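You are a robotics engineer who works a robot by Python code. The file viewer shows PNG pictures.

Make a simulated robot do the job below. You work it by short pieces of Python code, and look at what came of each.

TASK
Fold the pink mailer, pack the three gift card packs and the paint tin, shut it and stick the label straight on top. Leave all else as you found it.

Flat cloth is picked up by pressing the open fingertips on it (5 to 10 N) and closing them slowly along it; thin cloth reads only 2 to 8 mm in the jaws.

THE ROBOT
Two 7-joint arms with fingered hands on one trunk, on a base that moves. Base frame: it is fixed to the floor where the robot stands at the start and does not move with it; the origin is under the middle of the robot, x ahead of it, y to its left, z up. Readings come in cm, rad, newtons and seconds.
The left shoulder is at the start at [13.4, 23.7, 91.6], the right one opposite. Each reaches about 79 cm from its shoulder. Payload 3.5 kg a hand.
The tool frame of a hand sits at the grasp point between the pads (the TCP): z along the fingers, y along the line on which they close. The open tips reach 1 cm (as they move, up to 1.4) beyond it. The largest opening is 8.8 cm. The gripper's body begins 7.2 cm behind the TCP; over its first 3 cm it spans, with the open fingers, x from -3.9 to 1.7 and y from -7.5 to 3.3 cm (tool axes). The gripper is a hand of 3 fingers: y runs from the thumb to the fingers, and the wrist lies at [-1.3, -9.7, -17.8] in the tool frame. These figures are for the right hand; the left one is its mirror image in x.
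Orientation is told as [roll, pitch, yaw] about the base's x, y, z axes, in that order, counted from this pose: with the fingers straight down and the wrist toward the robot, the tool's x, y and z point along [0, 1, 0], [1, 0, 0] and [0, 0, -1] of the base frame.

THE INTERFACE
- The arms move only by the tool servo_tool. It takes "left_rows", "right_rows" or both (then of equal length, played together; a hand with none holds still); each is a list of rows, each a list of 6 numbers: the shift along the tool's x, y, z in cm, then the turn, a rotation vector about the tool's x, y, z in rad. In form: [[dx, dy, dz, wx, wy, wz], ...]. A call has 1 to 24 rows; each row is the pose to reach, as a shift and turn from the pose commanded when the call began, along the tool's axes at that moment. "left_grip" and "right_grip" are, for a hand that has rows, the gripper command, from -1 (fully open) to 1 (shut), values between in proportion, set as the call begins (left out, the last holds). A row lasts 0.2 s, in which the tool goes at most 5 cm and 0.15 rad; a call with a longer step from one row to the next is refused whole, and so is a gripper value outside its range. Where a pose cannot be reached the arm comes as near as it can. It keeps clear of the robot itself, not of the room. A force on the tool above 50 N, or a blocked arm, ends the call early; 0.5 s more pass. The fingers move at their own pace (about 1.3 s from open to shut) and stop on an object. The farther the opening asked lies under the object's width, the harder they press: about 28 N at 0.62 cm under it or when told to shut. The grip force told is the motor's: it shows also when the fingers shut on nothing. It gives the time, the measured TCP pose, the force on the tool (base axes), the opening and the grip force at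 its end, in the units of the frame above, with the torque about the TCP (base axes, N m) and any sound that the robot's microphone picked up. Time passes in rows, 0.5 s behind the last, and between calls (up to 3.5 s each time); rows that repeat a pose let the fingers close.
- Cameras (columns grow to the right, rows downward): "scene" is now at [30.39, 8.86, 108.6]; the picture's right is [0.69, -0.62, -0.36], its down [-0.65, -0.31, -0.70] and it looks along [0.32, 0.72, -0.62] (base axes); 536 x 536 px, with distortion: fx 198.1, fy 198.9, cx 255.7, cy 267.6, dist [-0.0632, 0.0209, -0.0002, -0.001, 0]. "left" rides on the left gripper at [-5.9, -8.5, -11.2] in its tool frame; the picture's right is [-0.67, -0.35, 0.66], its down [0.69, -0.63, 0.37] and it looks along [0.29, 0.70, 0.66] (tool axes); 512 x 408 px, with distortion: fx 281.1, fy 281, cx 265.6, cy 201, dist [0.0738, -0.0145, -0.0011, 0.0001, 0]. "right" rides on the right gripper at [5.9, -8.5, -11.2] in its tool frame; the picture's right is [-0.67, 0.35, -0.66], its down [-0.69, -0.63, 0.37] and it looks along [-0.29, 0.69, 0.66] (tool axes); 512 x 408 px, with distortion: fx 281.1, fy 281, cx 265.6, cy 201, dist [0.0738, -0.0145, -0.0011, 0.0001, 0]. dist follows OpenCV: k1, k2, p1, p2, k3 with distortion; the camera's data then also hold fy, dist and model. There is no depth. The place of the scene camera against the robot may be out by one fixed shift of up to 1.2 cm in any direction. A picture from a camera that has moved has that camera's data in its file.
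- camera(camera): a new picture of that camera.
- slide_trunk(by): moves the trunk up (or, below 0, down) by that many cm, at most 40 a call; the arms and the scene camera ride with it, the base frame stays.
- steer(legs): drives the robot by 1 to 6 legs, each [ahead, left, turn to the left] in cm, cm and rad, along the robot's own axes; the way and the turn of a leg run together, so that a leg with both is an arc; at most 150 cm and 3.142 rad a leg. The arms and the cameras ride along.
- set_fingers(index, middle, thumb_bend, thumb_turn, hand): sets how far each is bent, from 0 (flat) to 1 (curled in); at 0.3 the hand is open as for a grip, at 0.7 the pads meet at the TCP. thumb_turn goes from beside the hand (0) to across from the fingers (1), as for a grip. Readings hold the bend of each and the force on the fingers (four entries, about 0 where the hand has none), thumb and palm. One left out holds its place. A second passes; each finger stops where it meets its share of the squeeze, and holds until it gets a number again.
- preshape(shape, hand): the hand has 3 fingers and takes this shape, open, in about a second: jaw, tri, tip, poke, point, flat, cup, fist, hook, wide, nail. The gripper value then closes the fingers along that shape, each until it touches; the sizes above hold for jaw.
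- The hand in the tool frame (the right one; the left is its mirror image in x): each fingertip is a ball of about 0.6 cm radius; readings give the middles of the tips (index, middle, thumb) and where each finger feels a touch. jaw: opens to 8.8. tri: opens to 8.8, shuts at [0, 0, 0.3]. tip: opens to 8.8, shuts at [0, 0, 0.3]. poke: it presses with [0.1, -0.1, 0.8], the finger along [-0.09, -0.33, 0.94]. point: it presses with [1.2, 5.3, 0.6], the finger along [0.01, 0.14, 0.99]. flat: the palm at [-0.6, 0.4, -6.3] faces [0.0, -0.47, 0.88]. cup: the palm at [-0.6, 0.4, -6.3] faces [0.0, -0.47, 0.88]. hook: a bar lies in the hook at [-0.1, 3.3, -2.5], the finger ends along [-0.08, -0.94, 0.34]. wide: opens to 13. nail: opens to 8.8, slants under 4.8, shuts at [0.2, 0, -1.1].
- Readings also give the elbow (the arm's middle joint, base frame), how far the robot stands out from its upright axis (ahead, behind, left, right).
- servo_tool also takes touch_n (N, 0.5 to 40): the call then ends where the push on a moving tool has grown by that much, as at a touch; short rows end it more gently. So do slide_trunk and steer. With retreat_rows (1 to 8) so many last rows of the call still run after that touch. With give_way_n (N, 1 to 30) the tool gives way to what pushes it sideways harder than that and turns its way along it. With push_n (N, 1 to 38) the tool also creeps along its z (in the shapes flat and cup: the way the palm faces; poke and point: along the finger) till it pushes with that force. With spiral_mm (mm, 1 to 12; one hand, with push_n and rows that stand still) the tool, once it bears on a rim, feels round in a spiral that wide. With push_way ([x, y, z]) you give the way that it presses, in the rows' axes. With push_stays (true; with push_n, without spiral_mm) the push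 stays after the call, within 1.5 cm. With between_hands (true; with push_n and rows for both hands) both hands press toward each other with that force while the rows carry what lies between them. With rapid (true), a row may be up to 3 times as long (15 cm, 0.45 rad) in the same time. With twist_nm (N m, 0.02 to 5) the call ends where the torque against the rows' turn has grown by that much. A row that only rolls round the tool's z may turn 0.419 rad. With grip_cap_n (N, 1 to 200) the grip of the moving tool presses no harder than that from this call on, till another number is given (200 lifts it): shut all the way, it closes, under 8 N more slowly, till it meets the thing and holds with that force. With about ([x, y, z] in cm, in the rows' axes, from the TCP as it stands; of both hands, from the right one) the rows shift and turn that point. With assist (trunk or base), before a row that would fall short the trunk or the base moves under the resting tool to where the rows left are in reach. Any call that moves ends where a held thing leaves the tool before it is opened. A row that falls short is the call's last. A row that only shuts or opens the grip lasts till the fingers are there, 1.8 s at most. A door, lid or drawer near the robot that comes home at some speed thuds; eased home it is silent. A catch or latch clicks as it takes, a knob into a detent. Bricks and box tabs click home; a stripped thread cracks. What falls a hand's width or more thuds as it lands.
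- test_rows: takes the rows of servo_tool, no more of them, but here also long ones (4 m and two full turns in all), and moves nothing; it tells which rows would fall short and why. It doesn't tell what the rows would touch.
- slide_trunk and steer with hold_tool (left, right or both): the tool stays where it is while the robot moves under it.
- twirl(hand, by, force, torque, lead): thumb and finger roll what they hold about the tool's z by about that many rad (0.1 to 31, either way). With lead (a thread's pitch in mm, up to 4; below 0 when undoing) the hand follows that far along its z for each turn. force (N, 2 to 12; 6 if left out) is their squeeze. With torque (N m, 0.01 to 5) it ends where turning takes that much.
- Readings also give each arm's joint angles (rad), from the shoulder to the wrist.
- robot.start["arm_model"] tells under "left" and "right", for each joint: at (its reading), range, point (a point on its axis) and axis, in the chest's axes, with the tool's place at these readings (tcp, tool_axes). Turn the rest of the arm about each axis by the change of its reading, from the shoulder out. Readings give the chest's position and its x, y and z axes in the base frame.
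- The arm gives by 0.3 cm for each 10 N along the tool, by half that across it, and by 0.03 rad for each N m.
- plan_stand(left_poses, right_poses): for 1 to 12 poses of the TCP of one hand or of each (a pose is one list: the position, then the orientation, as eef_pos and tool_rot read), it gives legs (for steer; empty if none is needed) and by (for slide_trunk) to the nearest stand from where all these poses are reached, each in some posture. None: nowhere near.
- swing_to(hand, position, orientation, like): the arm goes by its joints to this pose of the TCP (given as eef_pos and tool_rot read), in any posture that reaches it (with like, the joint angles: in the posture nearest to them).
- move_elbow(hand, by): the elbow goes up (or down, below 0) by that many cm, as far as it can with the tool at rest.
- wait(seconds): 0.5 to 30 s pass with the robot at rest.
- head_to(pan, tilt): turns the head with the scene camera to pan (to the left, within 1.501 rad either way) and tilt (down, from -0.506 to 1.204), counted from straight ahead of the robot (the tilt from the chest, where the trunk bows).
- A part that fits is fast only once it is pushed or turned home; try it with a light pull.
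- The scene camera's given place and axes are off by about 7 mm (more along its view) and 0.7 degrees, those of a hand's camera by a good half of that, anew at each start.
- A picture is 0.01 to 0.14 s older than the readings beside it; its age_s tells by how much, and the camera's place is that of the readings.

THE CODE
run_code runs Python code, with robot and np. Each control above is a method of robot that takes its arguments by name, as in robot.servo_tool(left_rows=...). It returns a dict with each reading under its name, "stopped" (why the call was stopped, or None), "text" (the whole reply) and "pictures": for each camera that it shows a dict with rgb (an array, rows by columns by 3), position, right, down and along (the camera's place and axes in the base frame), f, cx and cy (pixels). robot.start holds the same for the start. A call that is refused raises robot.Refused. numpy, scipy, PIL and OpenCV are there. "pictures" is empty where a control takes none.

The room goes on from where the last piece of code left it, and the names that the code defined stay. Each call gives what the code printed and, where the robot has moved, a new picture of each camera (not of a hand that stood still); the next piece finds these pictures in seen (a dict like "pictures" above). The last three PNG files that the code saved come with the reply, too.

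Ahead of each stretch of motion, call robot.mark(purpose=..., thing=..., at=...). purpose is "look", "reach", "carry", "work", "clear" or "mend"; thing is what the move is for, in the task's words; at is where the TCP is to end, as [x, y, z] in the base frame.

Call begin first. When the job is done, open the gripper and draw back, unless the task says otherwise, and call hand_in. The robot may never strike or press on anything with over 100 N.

Request:
begin()

```text
The code runs in /workdir/runs/start0.
t: 0.0
left_eef_pos: [30.53, 47.05, 95.71]
left_tool_rot: [-0.002, 0.002, 0.001]
left_force: [-0.2, -0.6, 0.0]
left_wrist_torque: [-0.01, 0.02, 0.0]
left_opening: 8.75
left_grasp_force: 0.1
left_shape: jaw
left_bend: [0.3, 0.3, 0.3, 0.97]
left_finger forces: [0.1, 0.0, 0.0, 0.0, 0.0, 0.0]
left_fingertips: [[-0.5, 4.84, 0.21], [0.97, 5.02, 0.3], [-0.04, -5.06, 0.12]]
left_joint angles: [-1.115, 1.012, 2.114, 2.124, 2.653, -1.649, 0.527]
left_elbow: [-4.49, 46.66, 99.7]
right_eef_pos: [46.42, 4.13, 100.89]
right_tool_rot: [0.0, 0.002, 0.001]
right_force: [-0.1, -0.2, -0.1]
right_wrist_torque: [0.0, -0.02, -0.01]
right_opening: 8.75
right_grasp_force: 0.1
right_shape: jaw
right_bend: [0.3, 0.3, 0.3, 0.97]
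right_finger forces: [0.0, 0.0, 0.1, 0.0, 0.0, 0.0]
right_fingertips: [[0.53, 4.9, 0.29], [-0.84, 4.99, 0.35], [0.01, -5.0, 0.11]]
right_joint angles: [2.93, 0.791, -1.487, 1.785, -1.941, 1.932, -2.175]
right_elbow: [35.24, -25.71, 116.52]
trunk travel left (down, up): [-2.5, 43.0]
robot x, y, heading: [0.02, 0.26, 0.007]
stands out: [52.8, 25.0, 55.0, 30.6]
chest position: [11.18, 0.2, 91.51]
chest axes: [[0.8847, -0.0007, -0.4661], [0.0, 1.0, -0.0016], [0.4661, 0.0014, 0.8847]]
head pan, tilt: [0.897, 0.405]
at 0 s; pictures: scene, right, left
```

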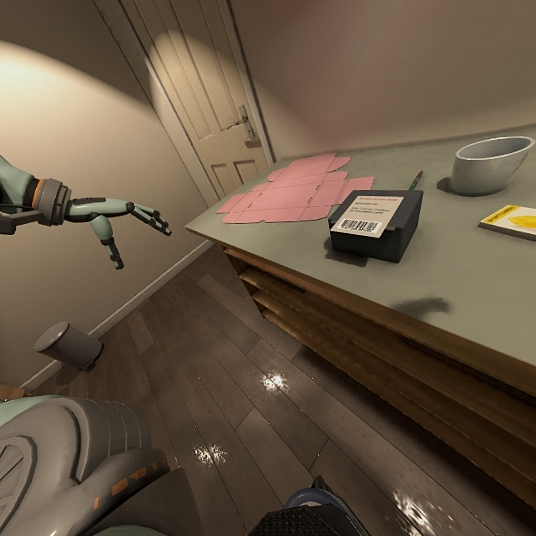

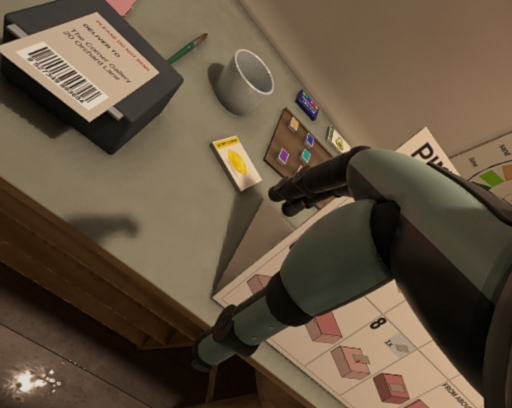

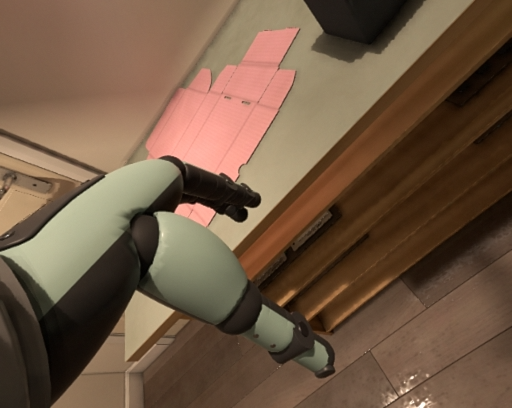

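```python
print(robot.start.keys())
for k,v in robot.start.items():
    if k not in ('pictures','text'): print(k, v)
for k,v in robot.start['pictures'].items():
    print(k,{a:(b if a!='rgb' else b.shape) for a,b in v.items()})
print([m for m in dir(robot) if not m.startswith('_')])
import os; print(os.getcwd(), os.listdir('.'))
```

```text
dict_keys(['stopped', 'text', 't', 'left_eef_pos', 'left_tool_rot', 'left_force', 'left_wrist_torque', 'left_opening', 'left_grasp_force', 'left_shape', 'left_bend', 'left_finger forces', 'left_fingertips', 'left_joint angles', 'left_elbow', 'right_eef_pos', 'right_tool_rot', 'right_force', 'right_wrist_torque', 'right_opening', 'right_grasp_force', 'right_shape', 'right_bend', 'right_finger forces', 'right_fingertips', 'right_joint angles', 'right_elbow', 'trunk travel left (down, up)', 'robot x, y, heading', 'stands out', 'chest position', 'chest axes', 'head pan, tilt', 'pictures', 'arm_model'])
stopped None
t 0.0
left_eef_pos [30.53, 47.05, 95.71]
left_tool_rot [-0.002, 0.002, 0.001]
left_force [-0.2, -0.6, 0.0]
left_wrist_torque [-0.01, 0.02, 0.0]
left_opening 8.75
left_grasp_force 0.1
left_shape jaw
left_bend [0.3, 0.3, 0.3, 0.97]
left_finger forces [0.1, 0.0, 0.0, 0.0, 0.0, 0.0]
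left_fingertips [[-0.5, 4.84, 0.21], [0.97, 5.02, 0.3], [-0.04, -5.06, 0.12]]
left_joint angles [-1.115, 1.012, 2.114, 2.124, 2.653, -1.649, 0.527]
left_elbow [-4.49, 46.66, 99.7]
right_eef_pos [46.42, 4.13, 100.89]
right_tool_rot [0.0, 0.002, 0.001]
right_force [-0.1, -0.2, -0.1]
right_wrist_torque [0.0, -0.02, -0.01]
right_opening 8.75
right_grasp_force 0.1
right_shape jaw
right_bend [0.3, 0.3, 0.3, 0.97]
right_finger forces [0.0, 0.0, 0.1, 0.0, 0.0, 0.0]
right_fingertips [[0.53, 4.9, 0.29], [-0.84, 4.99, 0.35], [0.01, -5.0, 0.11]]
right_joint angles [2.93, 0.791, -1.487, 1.785, -1.941, 1.932, -2.175]
right_elbow [35.24, -25.71, 116.52]
trunk travel left (down, up) [-2.5, 43.0]
robot x, y, heading [0.02, 0.26, 0.007]
stands out [52.8, 25.0, 55.0, 30.6]
chest position [11.18, 0.2, 91.51]
chest axes [[0.8847, -0.0007, -0.4661], [0.0, 1.0, -0.0016], [0.4661, 0.0014, 0.8847]]
head pan, tilt [0.897, 0.405]
arm_model {'left': {'at': [-1.11544, 1.01177, 2.11342, 2.12337, 2.65238, -1.65003, 0.52657], 'range': [[-1.15192, 2.96706], [-0.40143, 2.56563], [-2.56563, 2.56563], [0.03491, 2.51327], [-2.86234, 2.86234], [-2.86234, 2.86234], [-3.00197, 3.00197]], 'point': [[3.62, 17.16, 0.02], [1.82, 23.56, 1.09], [-4.32, 30.09, -0.05], [-17.88, 46.49, -0.2], [-13.75, 48.6, 8.2], [-2.32, 47.99, 23.9], [2.67, 48.0, 21.58]], 'axis': [[0.0018, -0.9549, -0.2969], [0.4427, 0.2669, -0.856], [0.6802, -0.7221, 0.1265], [0.6808, 0.5582, -0.4743], [-0.5884, 0.0311, -0.808], [-0.6371, -0.7485, -0.1839], [-0.9059, -0.0012, 0.4235]], 'slides': [False, False, False, False, False, False, False], 'tcp': [14.58, 46.76, 12.73], 'tool_axes': [[-0.0004, 1.0, 0.002], [0.8834, -0.0006, 0.4686], [0.4686, 0.002, -0.8834]]}, 'right': {'at': [2.93058, 0.79011, -1.48632, 1.78495, -1.94081, 1.93208, -2.17398], 'range':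 [[-1.15192, 2.96706], [-0.40143, 2.56563], [-2.56563, 2.56563], [0.03491, 2.51327], [-2.86234, 2.86234], [-2.86234, 2.86234], [-3.00197, 3.00197]], 'point': [[3.64, -17.44, -0.03], [4.05, -23.02, 3.73], [5.69, -24.79, 12.44], [9.55, -26.09, 33.32], [9.85, -16.9, 36.04], [9.37, 2.53, 35.8], [14.35, 2.54, 33.47]], 'axis': [[-0.0004, -0.9558, 0.2942], [0.9786, -0.0609, -0.1966], [0.1814, -0.196, 0.9637], [-0.9833, -0.022, 0.1806], [-0.0246, 0.9996, -0.0126], [0.15, 0.4933, -0.8569], [0.9057, 0.0021, -0.424]], 'slides': [False, False, False, False, False, False, False], 'tcp': [26.25, 3.84, 24.62], 'tool_axes': [[-0.0013, 1.0, 0.0021], [0.8837, 0.0001, 0.4681], [0.4681, 0.0025, -0.8837]]}}
scene {'position': array([ 30.39,   8.86, 108.6 ]), 'right': array([ 0.6916, -0.6242, -0.3634]), 'down': array([-0.6456, -0.3087, -0.6985]), 'along': array([ 0.3238,  0.7177, -0.6165]), 'f': 198.1, 'cx': 255.7, 'cy': 267.6, 'fy': 198.9, 'dist': array([-0.0632,  0.0209, -0.0002, -0.001 ,  0.    ]), 'model': 'radial', 'age_s': 0.078, 'rgb': (536, 536, 3)}
right {'position': array([ 37.92,  10.12, 111.96]), 'right': array([ 0.3488, -0.6696,  0.6557]), 'down': array([-0.6293, -0.6859, -0.3655]), 'along': array([ 0.6945, -0.2852, -0.6606]), 'f': 281.1, 'cx': 265.6, 'cy': 201.0, 'fy': 281.0, 'dist': array([ 0.0738, -0.0145, -0.0011,  0.0001,  0.    ]), 'model': 'radial', 'age_s': 0.097, 'rgb': (408, 512, 3)}
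left {'position': array([ 22.14,  40.97, 106.97]), 'right': array([-0.35  , -0.6704, -0.6543]), 'down': array([-0.6298,  0.6855, -0.3655]), 'along': array([ 0.6934,  0.2841, -0.6621]), 'f': 281.1, 'cx': 265.6, 'cy': 201.0, 'fy': 281.0, 'dist': array([ 0.0738, -0.0145, -0.0011,  0.0001,  0.    ]), 'model': 'radial', 'age_s': 0.093, 'rgb': (408, 512, 3)}
['Refused', 'start']
/workdir/runs/start0 ['now.json', '.link', '.new', '.mark', '.shown', 'printed.txt', 'pics']
at 0 s; pictures: none, as the robot has not moved
```

```python
import cv2, json
from PIL import Image
from scipy.spatial.transform import Rotation as Rot
np.set_printoptions(precision=3, suppress=True, linewidth=160)
def K_of(p): return np.array([[p['f'],0,p['cx']],[0,p.get('fy',p['f']),p['cy']],[0,0,1.]])
def Rc(p): return np.array([p['right'],p['down'],p['along']]).T
def ray(p,uv):
    uv=np.array(uv,float).reshape(-1,1,2)
    n=cv2.undistortPointsIter(uv,K_of(p),np.array(p['dist'],float),None,None,(cv2.TERM_CRITERIA_COUNT|cv2.TERM_CRITERIA_EPS,50,1e-9)).reshape(-1,2)
    d=np.c_[n,np.ones(len(n))]@Rc(p).T
    return d/np.linalg.norm(d,axis=1,keepdims=True)
def onz(p,uv,z):
    d=ray(p,uv); t=(z-p['position'][2])/d[:,2]
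    return np.array(p['position'])+d*t[:,None]
def proj(p,X):
    X=np.array(X,float).reshape(-1,3); c=(X-p['position'])@Rc(p)
    uv,_=cv2.projectPoints(c,np.zeros(3),np.zeros(3),K_of(p),np.array(p['dist'],float))
    return uv.reshape(-1,2)
def tri(obs):
    A=np.zeros((3,3));b=np.zeros(3)
    for p,uv in obs:
        d=ray(p,uv)[0];M=np.eye(3)-np.outer(d,d);A+=M;b+=M@p['position']
    X=np.linalg.solve(A,b)
    return X,[np.round(proj(p,X)[0]-uv,1) for p,uv in obs]
def crop(p,box,name,s=4,grid=True):
    img=p['rgb'] if isinstance(p,dict) else p
    x0,y0,x1,y1=box
    c=cv2.resize(np.ascontiguousarray(img[y0:y1,x0:x1]),None,fx=s,fy=s,interpolation=cv2.INTER_CUBIC)
    if grid:
        st=10 if (x1-x0)<130 else 20 if (x1-x0)<300 else 50
        for x in range((x0//st+1)*st,x1,st):
            X=int((x-x0+.5)*s);cv2.line(c,(X,0),(X,7),(0,255,255),1);cv2.putText(c,str(x),(X-12,18),0,.35,(0,255,255),1)
        for y in range((y0//st+1)*st,y1,st):
            Y=int((y-y0+.5)*s);cv2.line(c,(0,Y),(7,Y),(0,255,255),1);cv2.putText(c,str(y),(9,Y+4),0,.35,(0,255,255),1)
    Image.fromarray(c).save(name)
def ortho(p,xr,yr,z,name=None,ppc=20,grid=5):
    # top view: picture up = +x, picture left = +y
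    xs=np.arange(xr[1],xr[0],-1/ppc);ys=np.arange(yr[1],yr[0],-1/ppc)
    X,Y=np.meshgrid(xs,ys,indexing='ij')
    P=np.c_[X.ravel(),Y.ravel(),np.full(X.size,z)]
    c=(P-p['position'])@Rc(p); n=c[:,:2]/np.maximum(c[:,2:],1e-3)
    k1,k2,p1,p2,k3=p['dist'];x,y=n[:,0],n[:,1];r2=x*x+y*y;f=1+k1*r2+k2*r2*r2
    u=(x*f+2*p1*x*y+p2*(r2+2*x*x))*p['f']+p['cx'];v=(y*f+p1*(r2+2*y*y)+2*p2*x*y)*p['fy']+p['cy']
    bad=(c[:,2]<1)|(r2>4.5);u[bad]=-9;v[bad]=-9
    im=cv2.remap(p['rgb'],u.reshape(X.shape).astype('f4'),v.reshape(X.shape).astype('f4'),cv2.INTER_CUBIC)
    if grid:
        for x in np.arange(np.ceil(xr[0]/grid)*grid,xr[1],grid):
            r=int(round((xr[1]-x)*ppc));cv2.line(im,(0,r),(12,r),(0,255,255),1);cv2.putText(im,'%g'%x,(14,r+4),0,.4,(0,255,255),1)
            for y in np.arange(np.ceil(yr[0]/grid)*grid,yr[1],grid):
                cv2.circle(im,(int(round((yr[1]-y)*ppc)),r),1,(0,0,255),-1)
        for y in np.arange(np.ceil(yr[0]/grid)*grid,yr[1],grid):
            cc=int(round((yr[1]-y)*ppc));cv2.line(im,(cc,0),(cc,12),(0,255,255),1);cv2.putText(im,'%g'%y,(cc-8,24),0,.4,(0,255,255),1)
    if name: Image.fromarray(im).save(name)
    return im
P0=robot.start['pictures']
robot.mark(purpose='look',thing='counter with the mailer and the things to pack',at=[46.4,4.1,100.9])
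r=robot.head_to(pan=-0.35,tilt=0.25)
print(r['text']); print(r['pictures'].keys())
```

```text
t: 1.8
left_eef_pos: [30.57, 47.07, 95.73]
left_tool_rot: [-0.002, 0.002, 0.001]
left_force: [0.0, 0.3, -0.2]
left_wrist_torque: [0.01, -0.02, -0.03]
left_opening: 8.75
left_grasp_force: 0.0
left_shape: jaw
left_bend: [0.3, 0.3, 0.3, 0.97]
left_finger forces: [0.0, 0.1, 0.0, 0.0, 0.0, 0.1]
left_fingertips: [[-0.5, 4.84, 0.21], [0.97, 5.02, 0.3], [-0.04, -5.06, 0.12]]
left_joint angles: [-1.117, 1.014, 2.114, 2.121, 2.653, -1.651, 0.527]
left_elbow: [-4.68, 46.75, 99.75]
right_eef_pos: [46.42, 4.13, 100.89]
right_tool_rot: [-0.001, 0.002, 0.001]
right_force: [-0.7, 0.3, 0.5]
right_wrist_torque: [-0.01, -0.03, 0.02]
right_opening: 8.75
right_grasp_force: 0.1
right_shape: jaw
right_bend: [0.3, 0.3, 0.3, 0.97]
right_finger forces: [0.1, 0.0, 0.0, 0.0, 0.1, 0.0]
right_fingertips: [[0.53, 4.9, 0.29], [-0.84, 4.99, 0.35], [0.01, -5.0, 0.11]]
right_joint angles: [2.93, 0.789, -1.487, 1.784, -1.941, 1.932, -2.176]
right_elbow: [35.24, -25.71, 116.52]
trunk travel left (down, up): [-2.5, 43.0]
robot x, y, heading: [0.02, 0.26, 0.007]
stands out: [52.8, 25.0, 55.0, 30.6]
chest position: [11.19, 0.19, 91.51]
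chest axes: [[0.8847, -0.0007, -0.4661], [0.0, 1.0, -0.0015], [0.4661, 0.0014, 0.8847]]
head pan, tilt: [-0.351, 0.25]
dict_keys([])
at 2 s; pictures: scene
```

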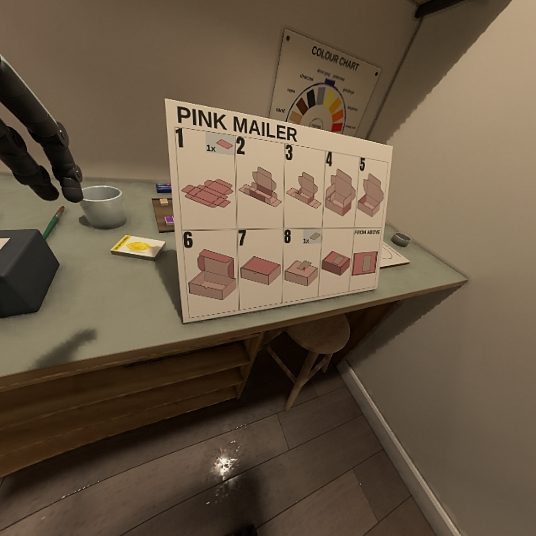

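```python
S1=seen['scene']
print({k:v for k,v in S1.items() if k!='rgb'})
crop(S1,(160,90,400,330),'a.png',s=5,grid=False)
crop(P0['right'],(180,60,400,260),'b.png',s=5)
crop(P0['scene'],(180,130,440,290),'c.png',s=5)
```

```text
{'position': array([ 34.45,  -3.71, 108.44]), 'right': array([-0.304, -0.939,  0.162]), 'down': array([-0.657,  0.084, -0.749]), 'along': array([ 0.689, -0.334, -0.643]), 'f': 198.1, 'cx': 255.7, 'cy': 267.6, 'fy': 198.9, 'dist': array([-0.063,  0.021, -0.   , -0.001,  0.   ]), 'model': 'radial', 'age_s': 0.071}
at 2 s; pictures: a.png, b.png, c.png
```

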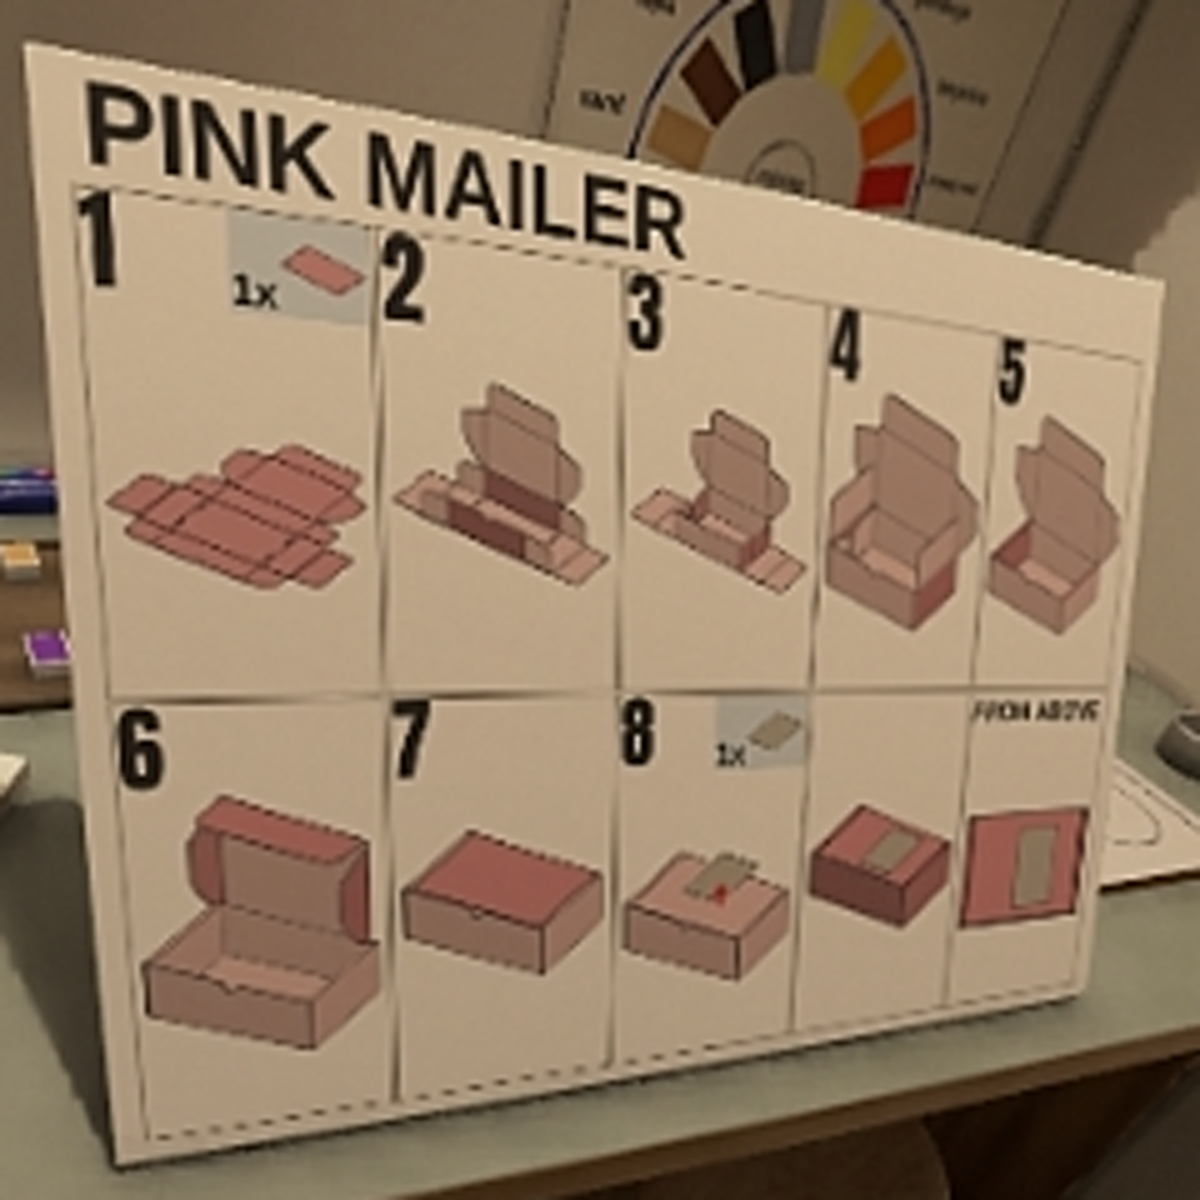

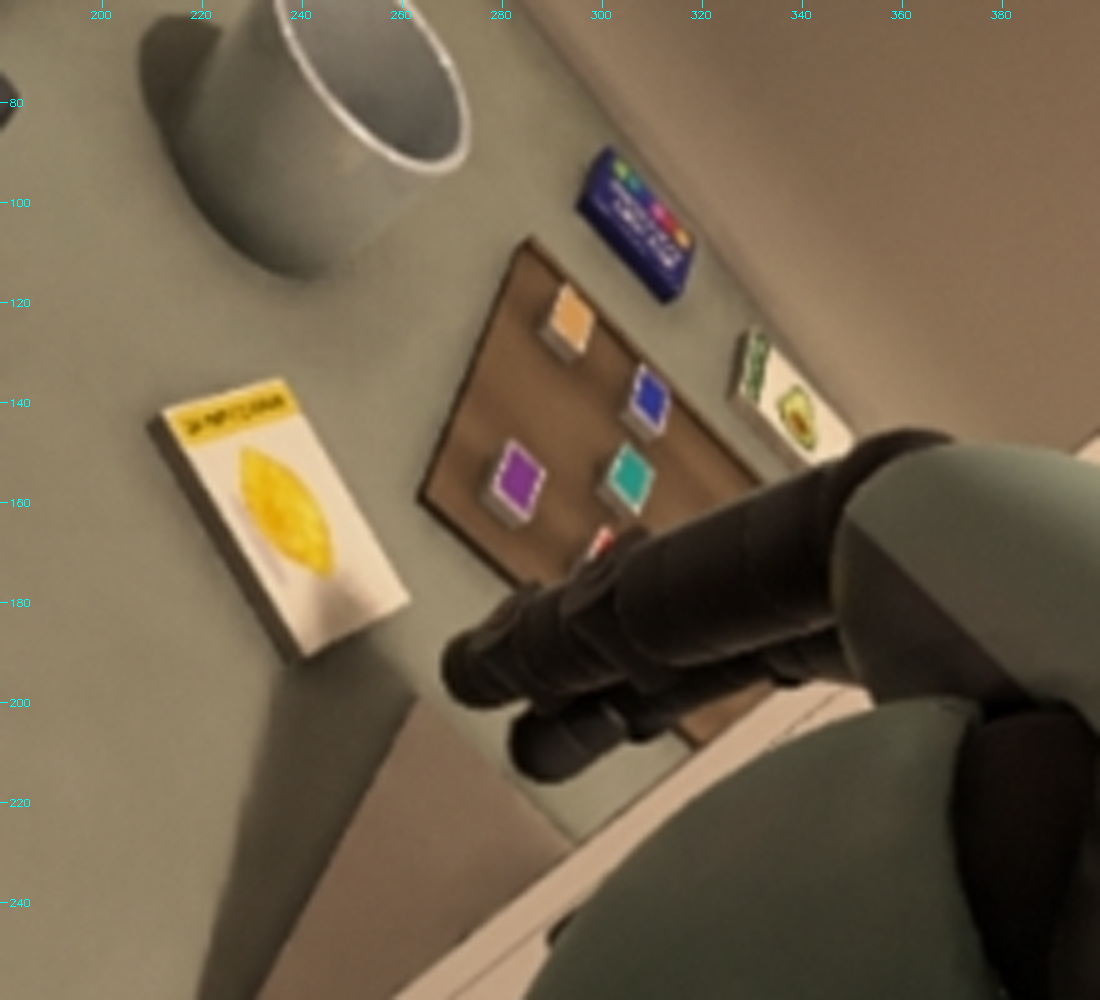

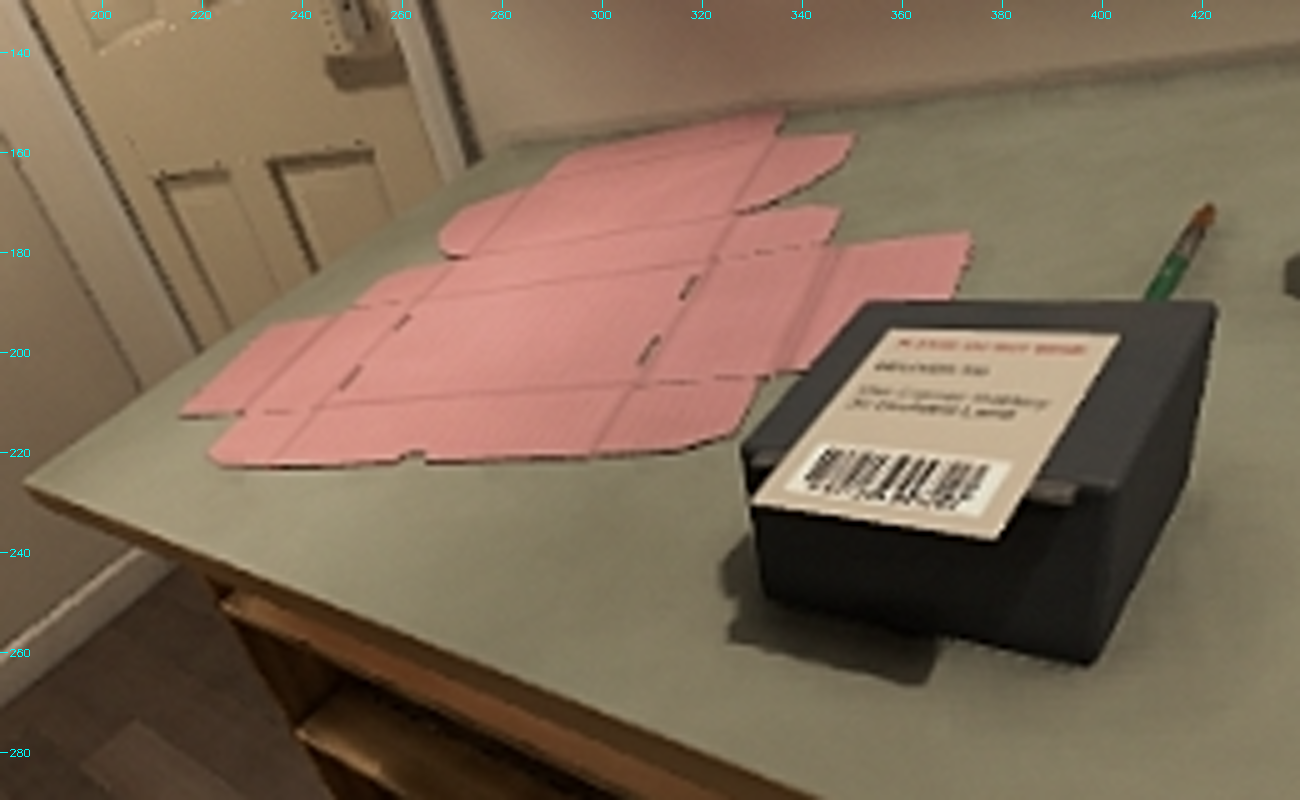

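```python
crop(P0['left'],(130,10,320,240),'a.png',s=5)
crop(P0['right'],(0,0,220,170),'b.png',s=5)
crop(P0['scene'],(400,120,536,260),'c.png',s=7)
```

```text
at 2 s; pictures: a.png, b.png, c.png
```

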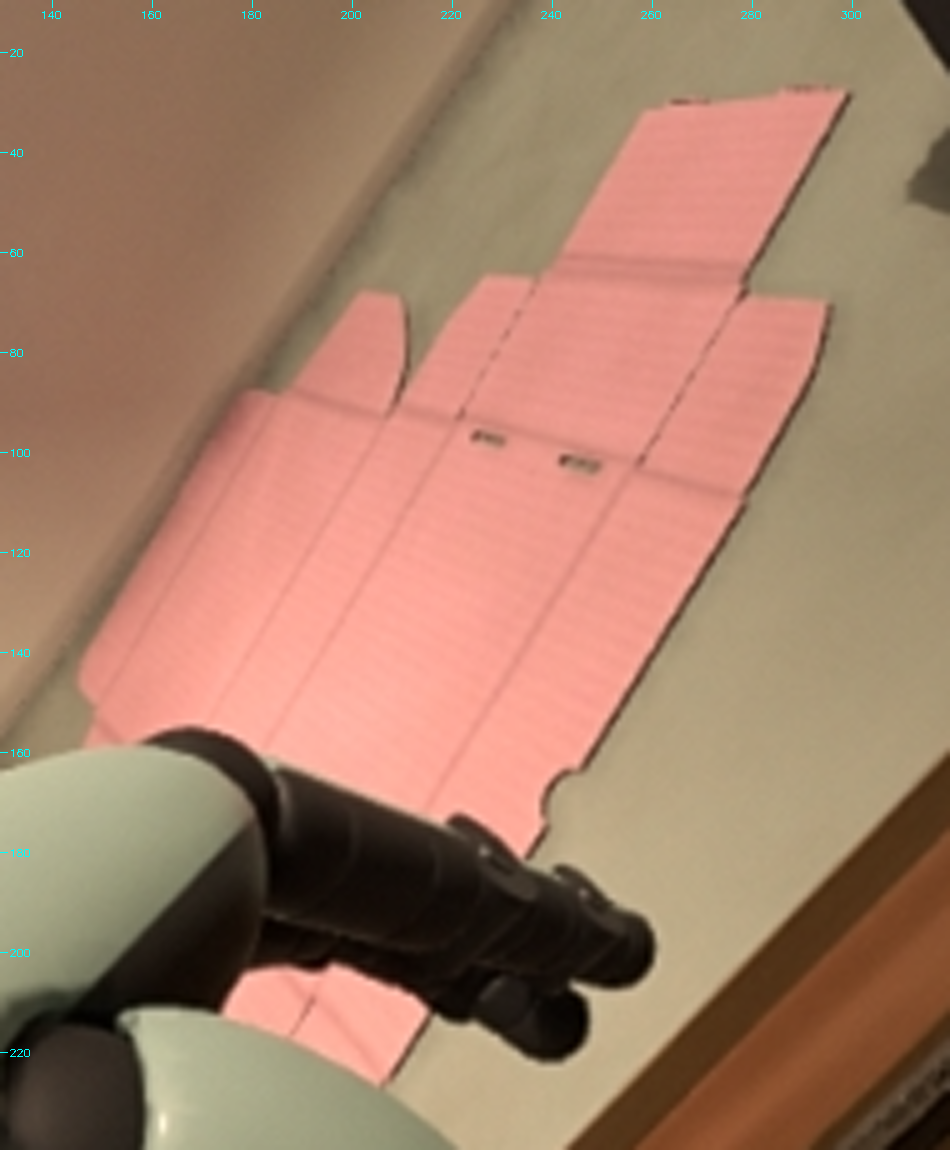

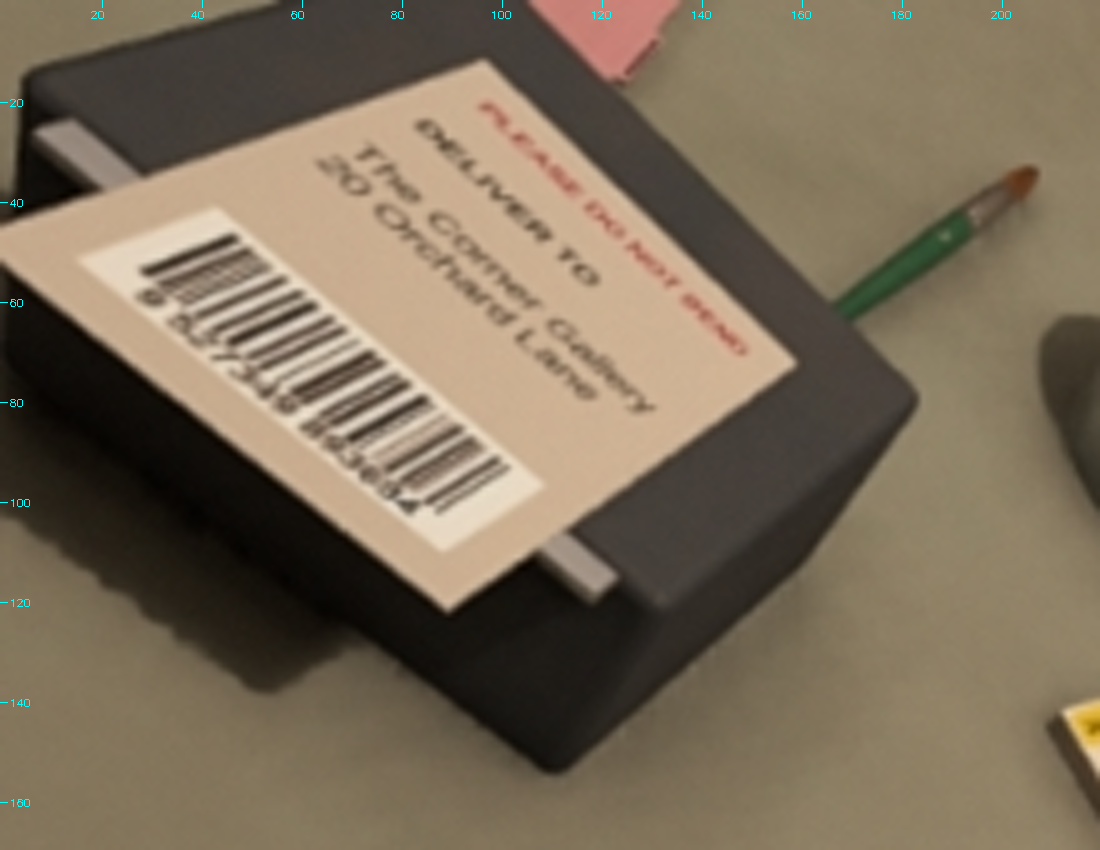

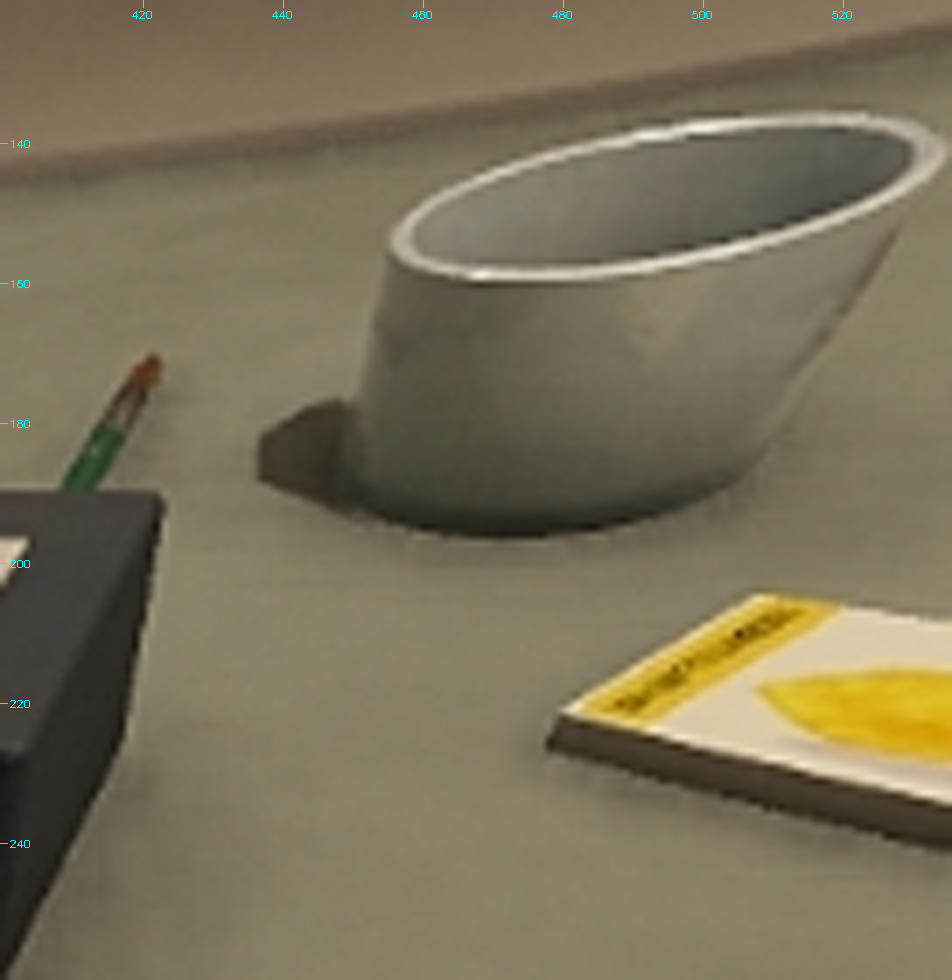

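```python
S0=P0['scene'];L0=P0['left'];R0=P0['right']
def px(box,s,X,Y): return np.array([box[0]+X/s-.5,box[1]+Y/s-.5])
bs=(180,130);bl=(130,10);br=(0,0)
print('slot1',tri([(S0,px(bs,5,650,351)),(L0,px(bl,5,580,463))]))
print('slot2',tri([(S0,px(bs,5,689,289)),(L0,px(bl,5,488,438))]))
print('corner inner far',tri([(S0,px(bs,5,971,232)),(L0,px(bl,5,643,110)),(R0,px(br,5,618,84))]))
print('notch',tri([(S0,px(bs,5,412,452)),(L0,px(bl,5,545,795))]))
print('brush',tri([(S0,px(bs,5,1210,205)),(R0,px(br,5,1037,170))]))
print('disp bottom',tri([(S0,px(bs,5,1092,664)),(R0,px(br,5,555,773))]))
print('label fr',tri([(S0,px(bs,5,996,540)),(R0,px(br,5,449,612))]))
print('label br',tri([(S0,px(bs,5,1120,335)),(R0,px(br,5,797,362))]))
print('label bl',tri([(S0,px(bs,5,890,329)),(R0,px(br,5,485,60))]))
print('label fl',tri([(S0,px(bs,5,751,503)),(R0,px(br,5,-25,240))]))
print('lemon',tri([(S0,px((400,120),7,762,593)),(R0,px((180,60),5,281,379))]))
print('lemon',tri([(S0,px((400,120),7,560,713)),(R0,px((180,60),5,163,413))]))
```

```text
slot1 (array([72.184, 45.952, 81.27 ]), [array([0. , 1.2]), array([-1.5, -1.1])])
slot2 (array([79.626, 48.358, 81.188]), [array([0. , 0.8]), array([-1. , -0.8])])
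corner inner far (array([81.633, 33.166, 81.406]), [array([-3.9,  9.6]), array([13.4, -3.1]), array([  7. , -30.9])])
notch (array([59.12 , 53.421, 81.7  ]), [array([0. , 1.4]), array([-2.1, -1.4])])
brush (array([88.737, 23.476, 81.919]), [array([ 2.9, -0.5]), array([-2.7, -2.3])])
disp bottom (array([57.084, 16.576, 81.657]), [array([3.8, 0.3]), array([-4.9, -2.6])])
label fr (array([53.341, 18.029, 89.081]), [array([4.6, 0.2]), array([-7.5, -4.4])])
label br (array([63.707, 18.882, 89.316]), [array([ 3.9, -0.3]), array([-4.6, -3.5])])
label bl (array([63.284, 26.042, 89.219]), [array([3.6, 0.1]), array([-6.7, -5.9])])
label fl (array([52.812, 25.228, 89.022]), [array([4.1, 0.5]), array([-11.6,  -7.6])])
lemon (array([74.055,  8.019, 82.821]), [array([ 4.4, -0.7]), array([-2.1, -1.3])])
lemon (array([69.112,  9.905, 82.69 ]), [array([ 4.5, -0.5]), array([-2.8, -1.6])])
at 2 s; pictures: none, as the robot has not moved
```

```python
ortho(S0,(40,125),(-5,100),81.4,'a.png',ppc=11)
ortho(L0,(40,125),(10,100),81.4,'b.png',ppc=12)
ortho(R0,(40,125),(-45,45),82,'c.png',ppc=12)
```

```text
at 2 s; pictures: a.png, b.png, c.png
```

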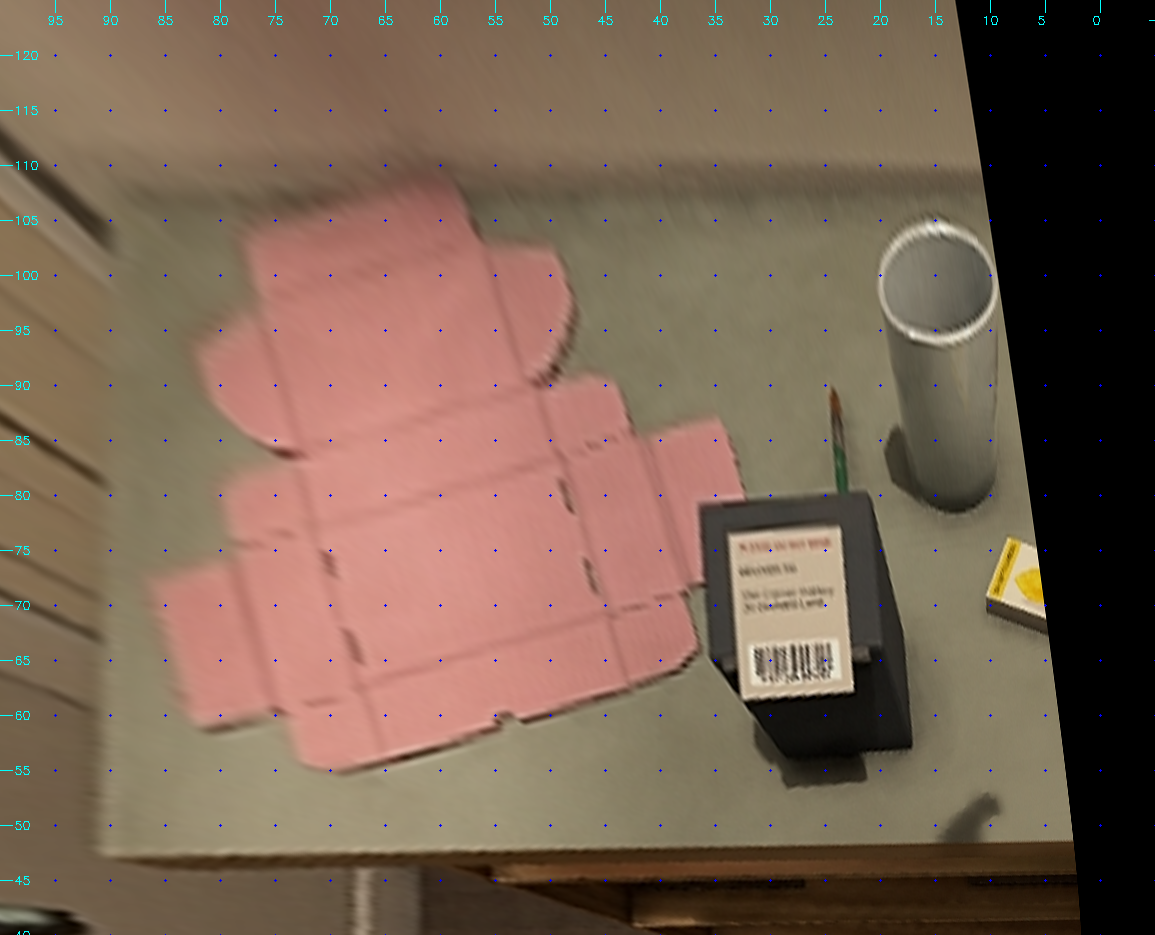

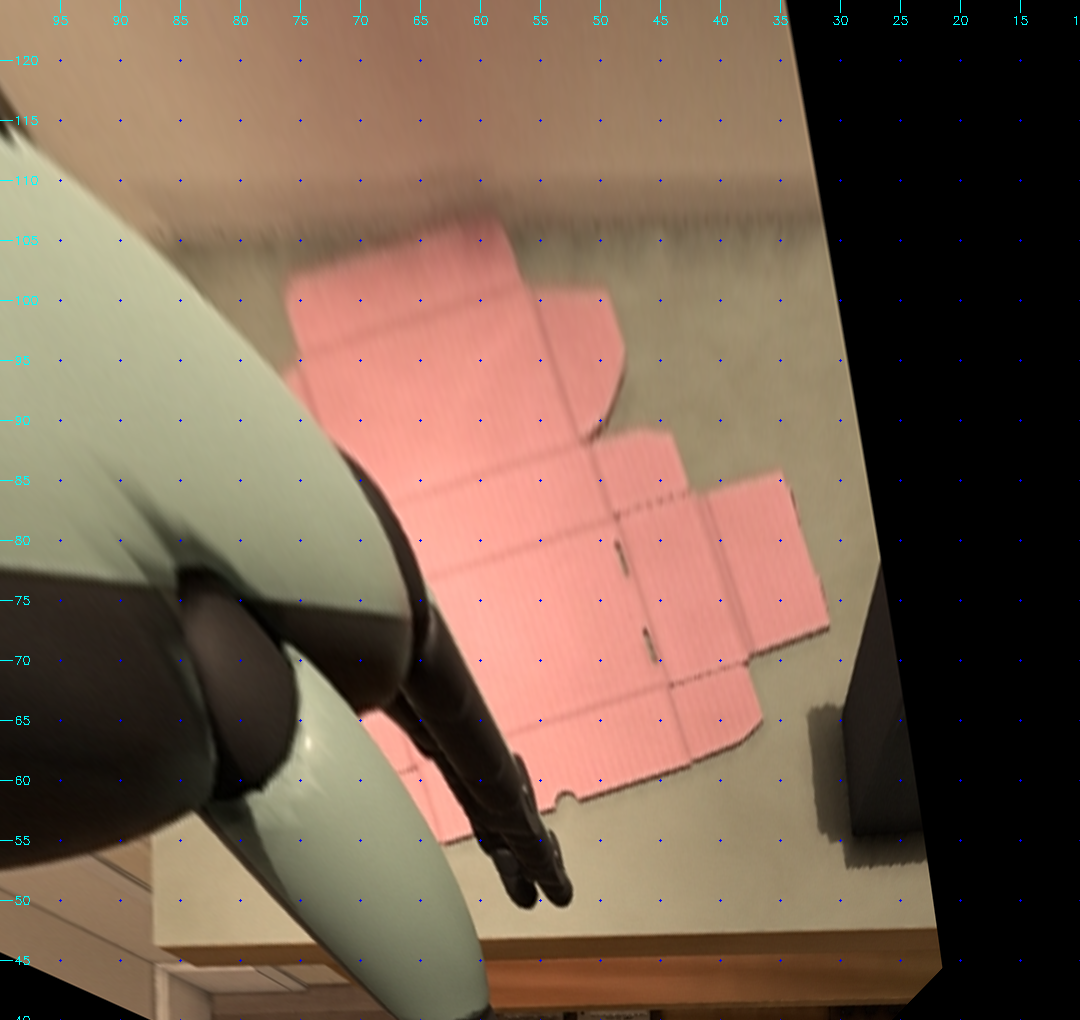

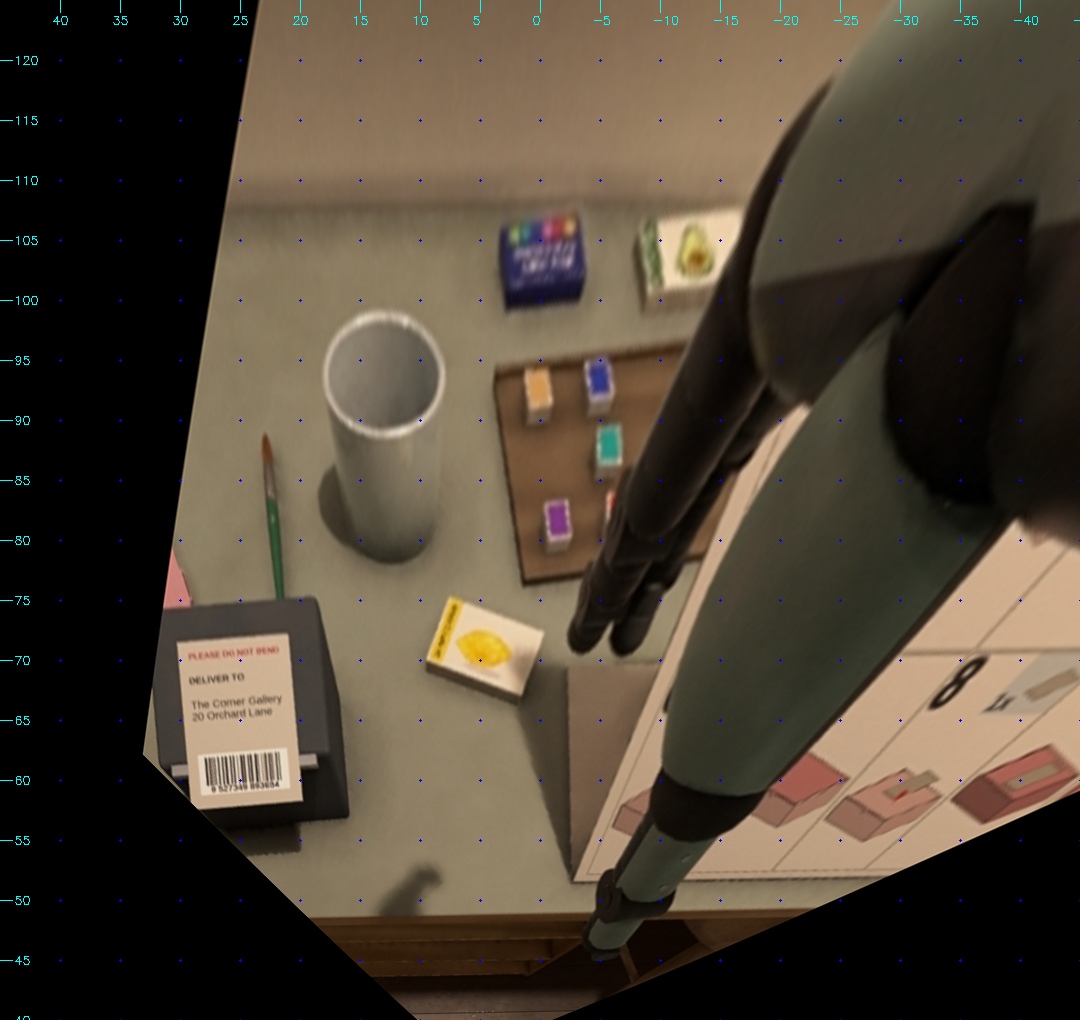

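```python
def show(r,hands=('left','right'),more=False):
    print('t',r['t'],'stopped',r['stopped'])
    for h in hands:
        print(h,'pos',r[h+'_eef_pos'],'rot',r[h+'_tool_rot'],'F',r[h+'_force'],'open',r[h+'_opening'],'gf',r[h+'_grasp_force'],'ff',r[h+'_finger forces'])
        if more: print('   q',r[h+'_joint angles'],'elbow',r[h+'_elbow'],'tips',r[h+'_fingertips'],'T',r[h+'_wrist_torque'])
    ex=[l for l in r['text'].split('\n') if not l.startswith(('left_','right_','t:','trunk travel','robot x','stands out','chest','head pan'))]
    if ex: print('  |',' | '.join(ex))
robot.mark(purpose='look',thing='gift card packs and paint tin',at=[46.4,4.1,128.9])
r=robot.slide_trunk(by=28)
print(r['text'])
```

```text
t: 5.8
left_eef_pos: [30.59, 47.05, 123.6]
left_tool_rot: [-0.002, 0.0, -0.001]
left_force: [-0.5, 0.3, -0.3]
left_wrist_torque: [0.0, 0.02, -0.02]
left_opening: 8.75
left_grasp_force: 0.1
left_shape: jaw
left_bend: [0.3, 0.3, 0.3, 0.97]
left_finger forces: [0.0, 0.1, 0.0, 0.0, 0.0, 0.0]
left_fingertips: [[-0.5, 4.84, 0.21], [0.97, 5.02, 0.3], [-0.04, -5.06, 0.12]]
left_joint angles: [-1.04, 1.529, 1.578, 2.028, 2.265, -1.618, 0.75]
left_elbow: [-5.13, 53.03, 129.15]
right_eef_pos: [46.47, 4.31, 128.66]
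right_tool_rot: [0.001, 0.005, 0.001]
right_force: [0.1, 0.0, -0.6]
right_wrist_torque: [-0.02, -0.03, 0.02]
right_opening: 8.76
right_grasp_force: 0.0
right_shape: jaw
right_bend: [0.3, 0.3, 0.3, 0.97]
right_finger forces: [0.2, 0.1, 0.0, 0.0, 0.0, 0.0]
right_fingertips: [[0.53, 4.9, 0.29], [-0.84, 4.99, 0.35], [0.01, -5.0, 0.11]]
right_joint angles: [2.393, 0.648, -1.656, 1.541, -1.85, 1.56, -2.229]
right_elbow: [26.21, -24.19, 147.23]
trunk travel left (down, up): [-30.5, 15.0]
robot x, y, heading: [0.02, 0.26, 0.007]
stands out: [52.9, 23.0, 59.7, 30.5]
chest position: [-0.99, 0.22, 122.79]
chest axes: [[0.998, -0.0002, -0.0637], [0.0, 1.0, -0.0018], [0.0637, 0.0018, 0.998]]
head pan, tilt: [-0.351, 0.25]
at 6 s; pictures: scene, right, left
```

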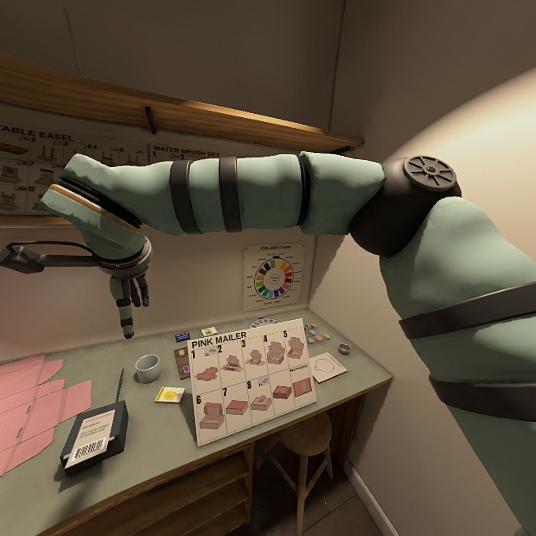

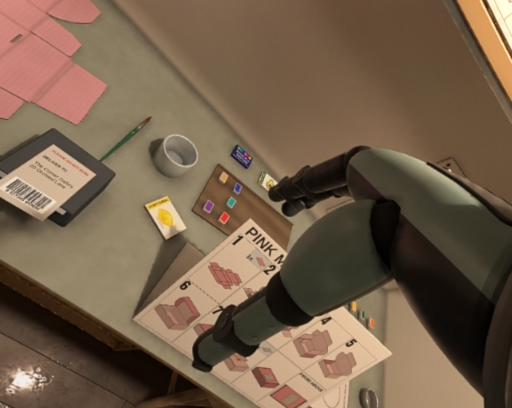

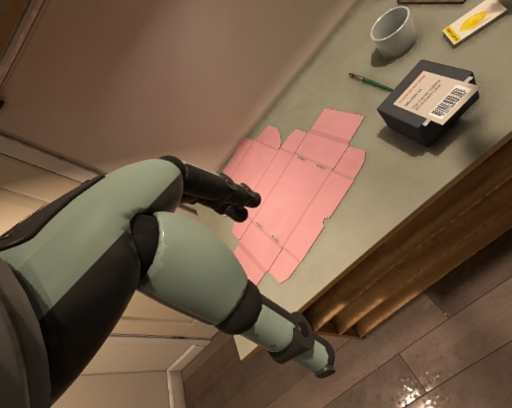

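```python
S2=seen['scene'];R2=seen['right'];L2=seen['left']
print({k:v for k,v in S2.items() if k!='rgb'})
crop(S2,(130,290,400,460),'a.png',s=5)
crop(R2,(130,120,400,400),'b.png',s=4)
ortho(L2,(40,115),(10,100),81.4,'c.png',ppc=13)
```

```text
{'position': array([ 13.32,  -3.61, 147.71]), 'right': array([-0.343, -0.939,  0.024]), 'down': array([-0.294,  0.084, -0.952]), 'along': array([ 0.892, -0.334, -0.305]), 'f': 198.1, 'cx': 255.7, 'cy': 267.6, 'fy': 198.9, 'dist': array([-0.063,  0.021, -0.   , -0.001,  0.   ]), 'model': 'radial', 'age_s': 0.096}
at 6 s; pictures: a.png, b.png, c.png
```

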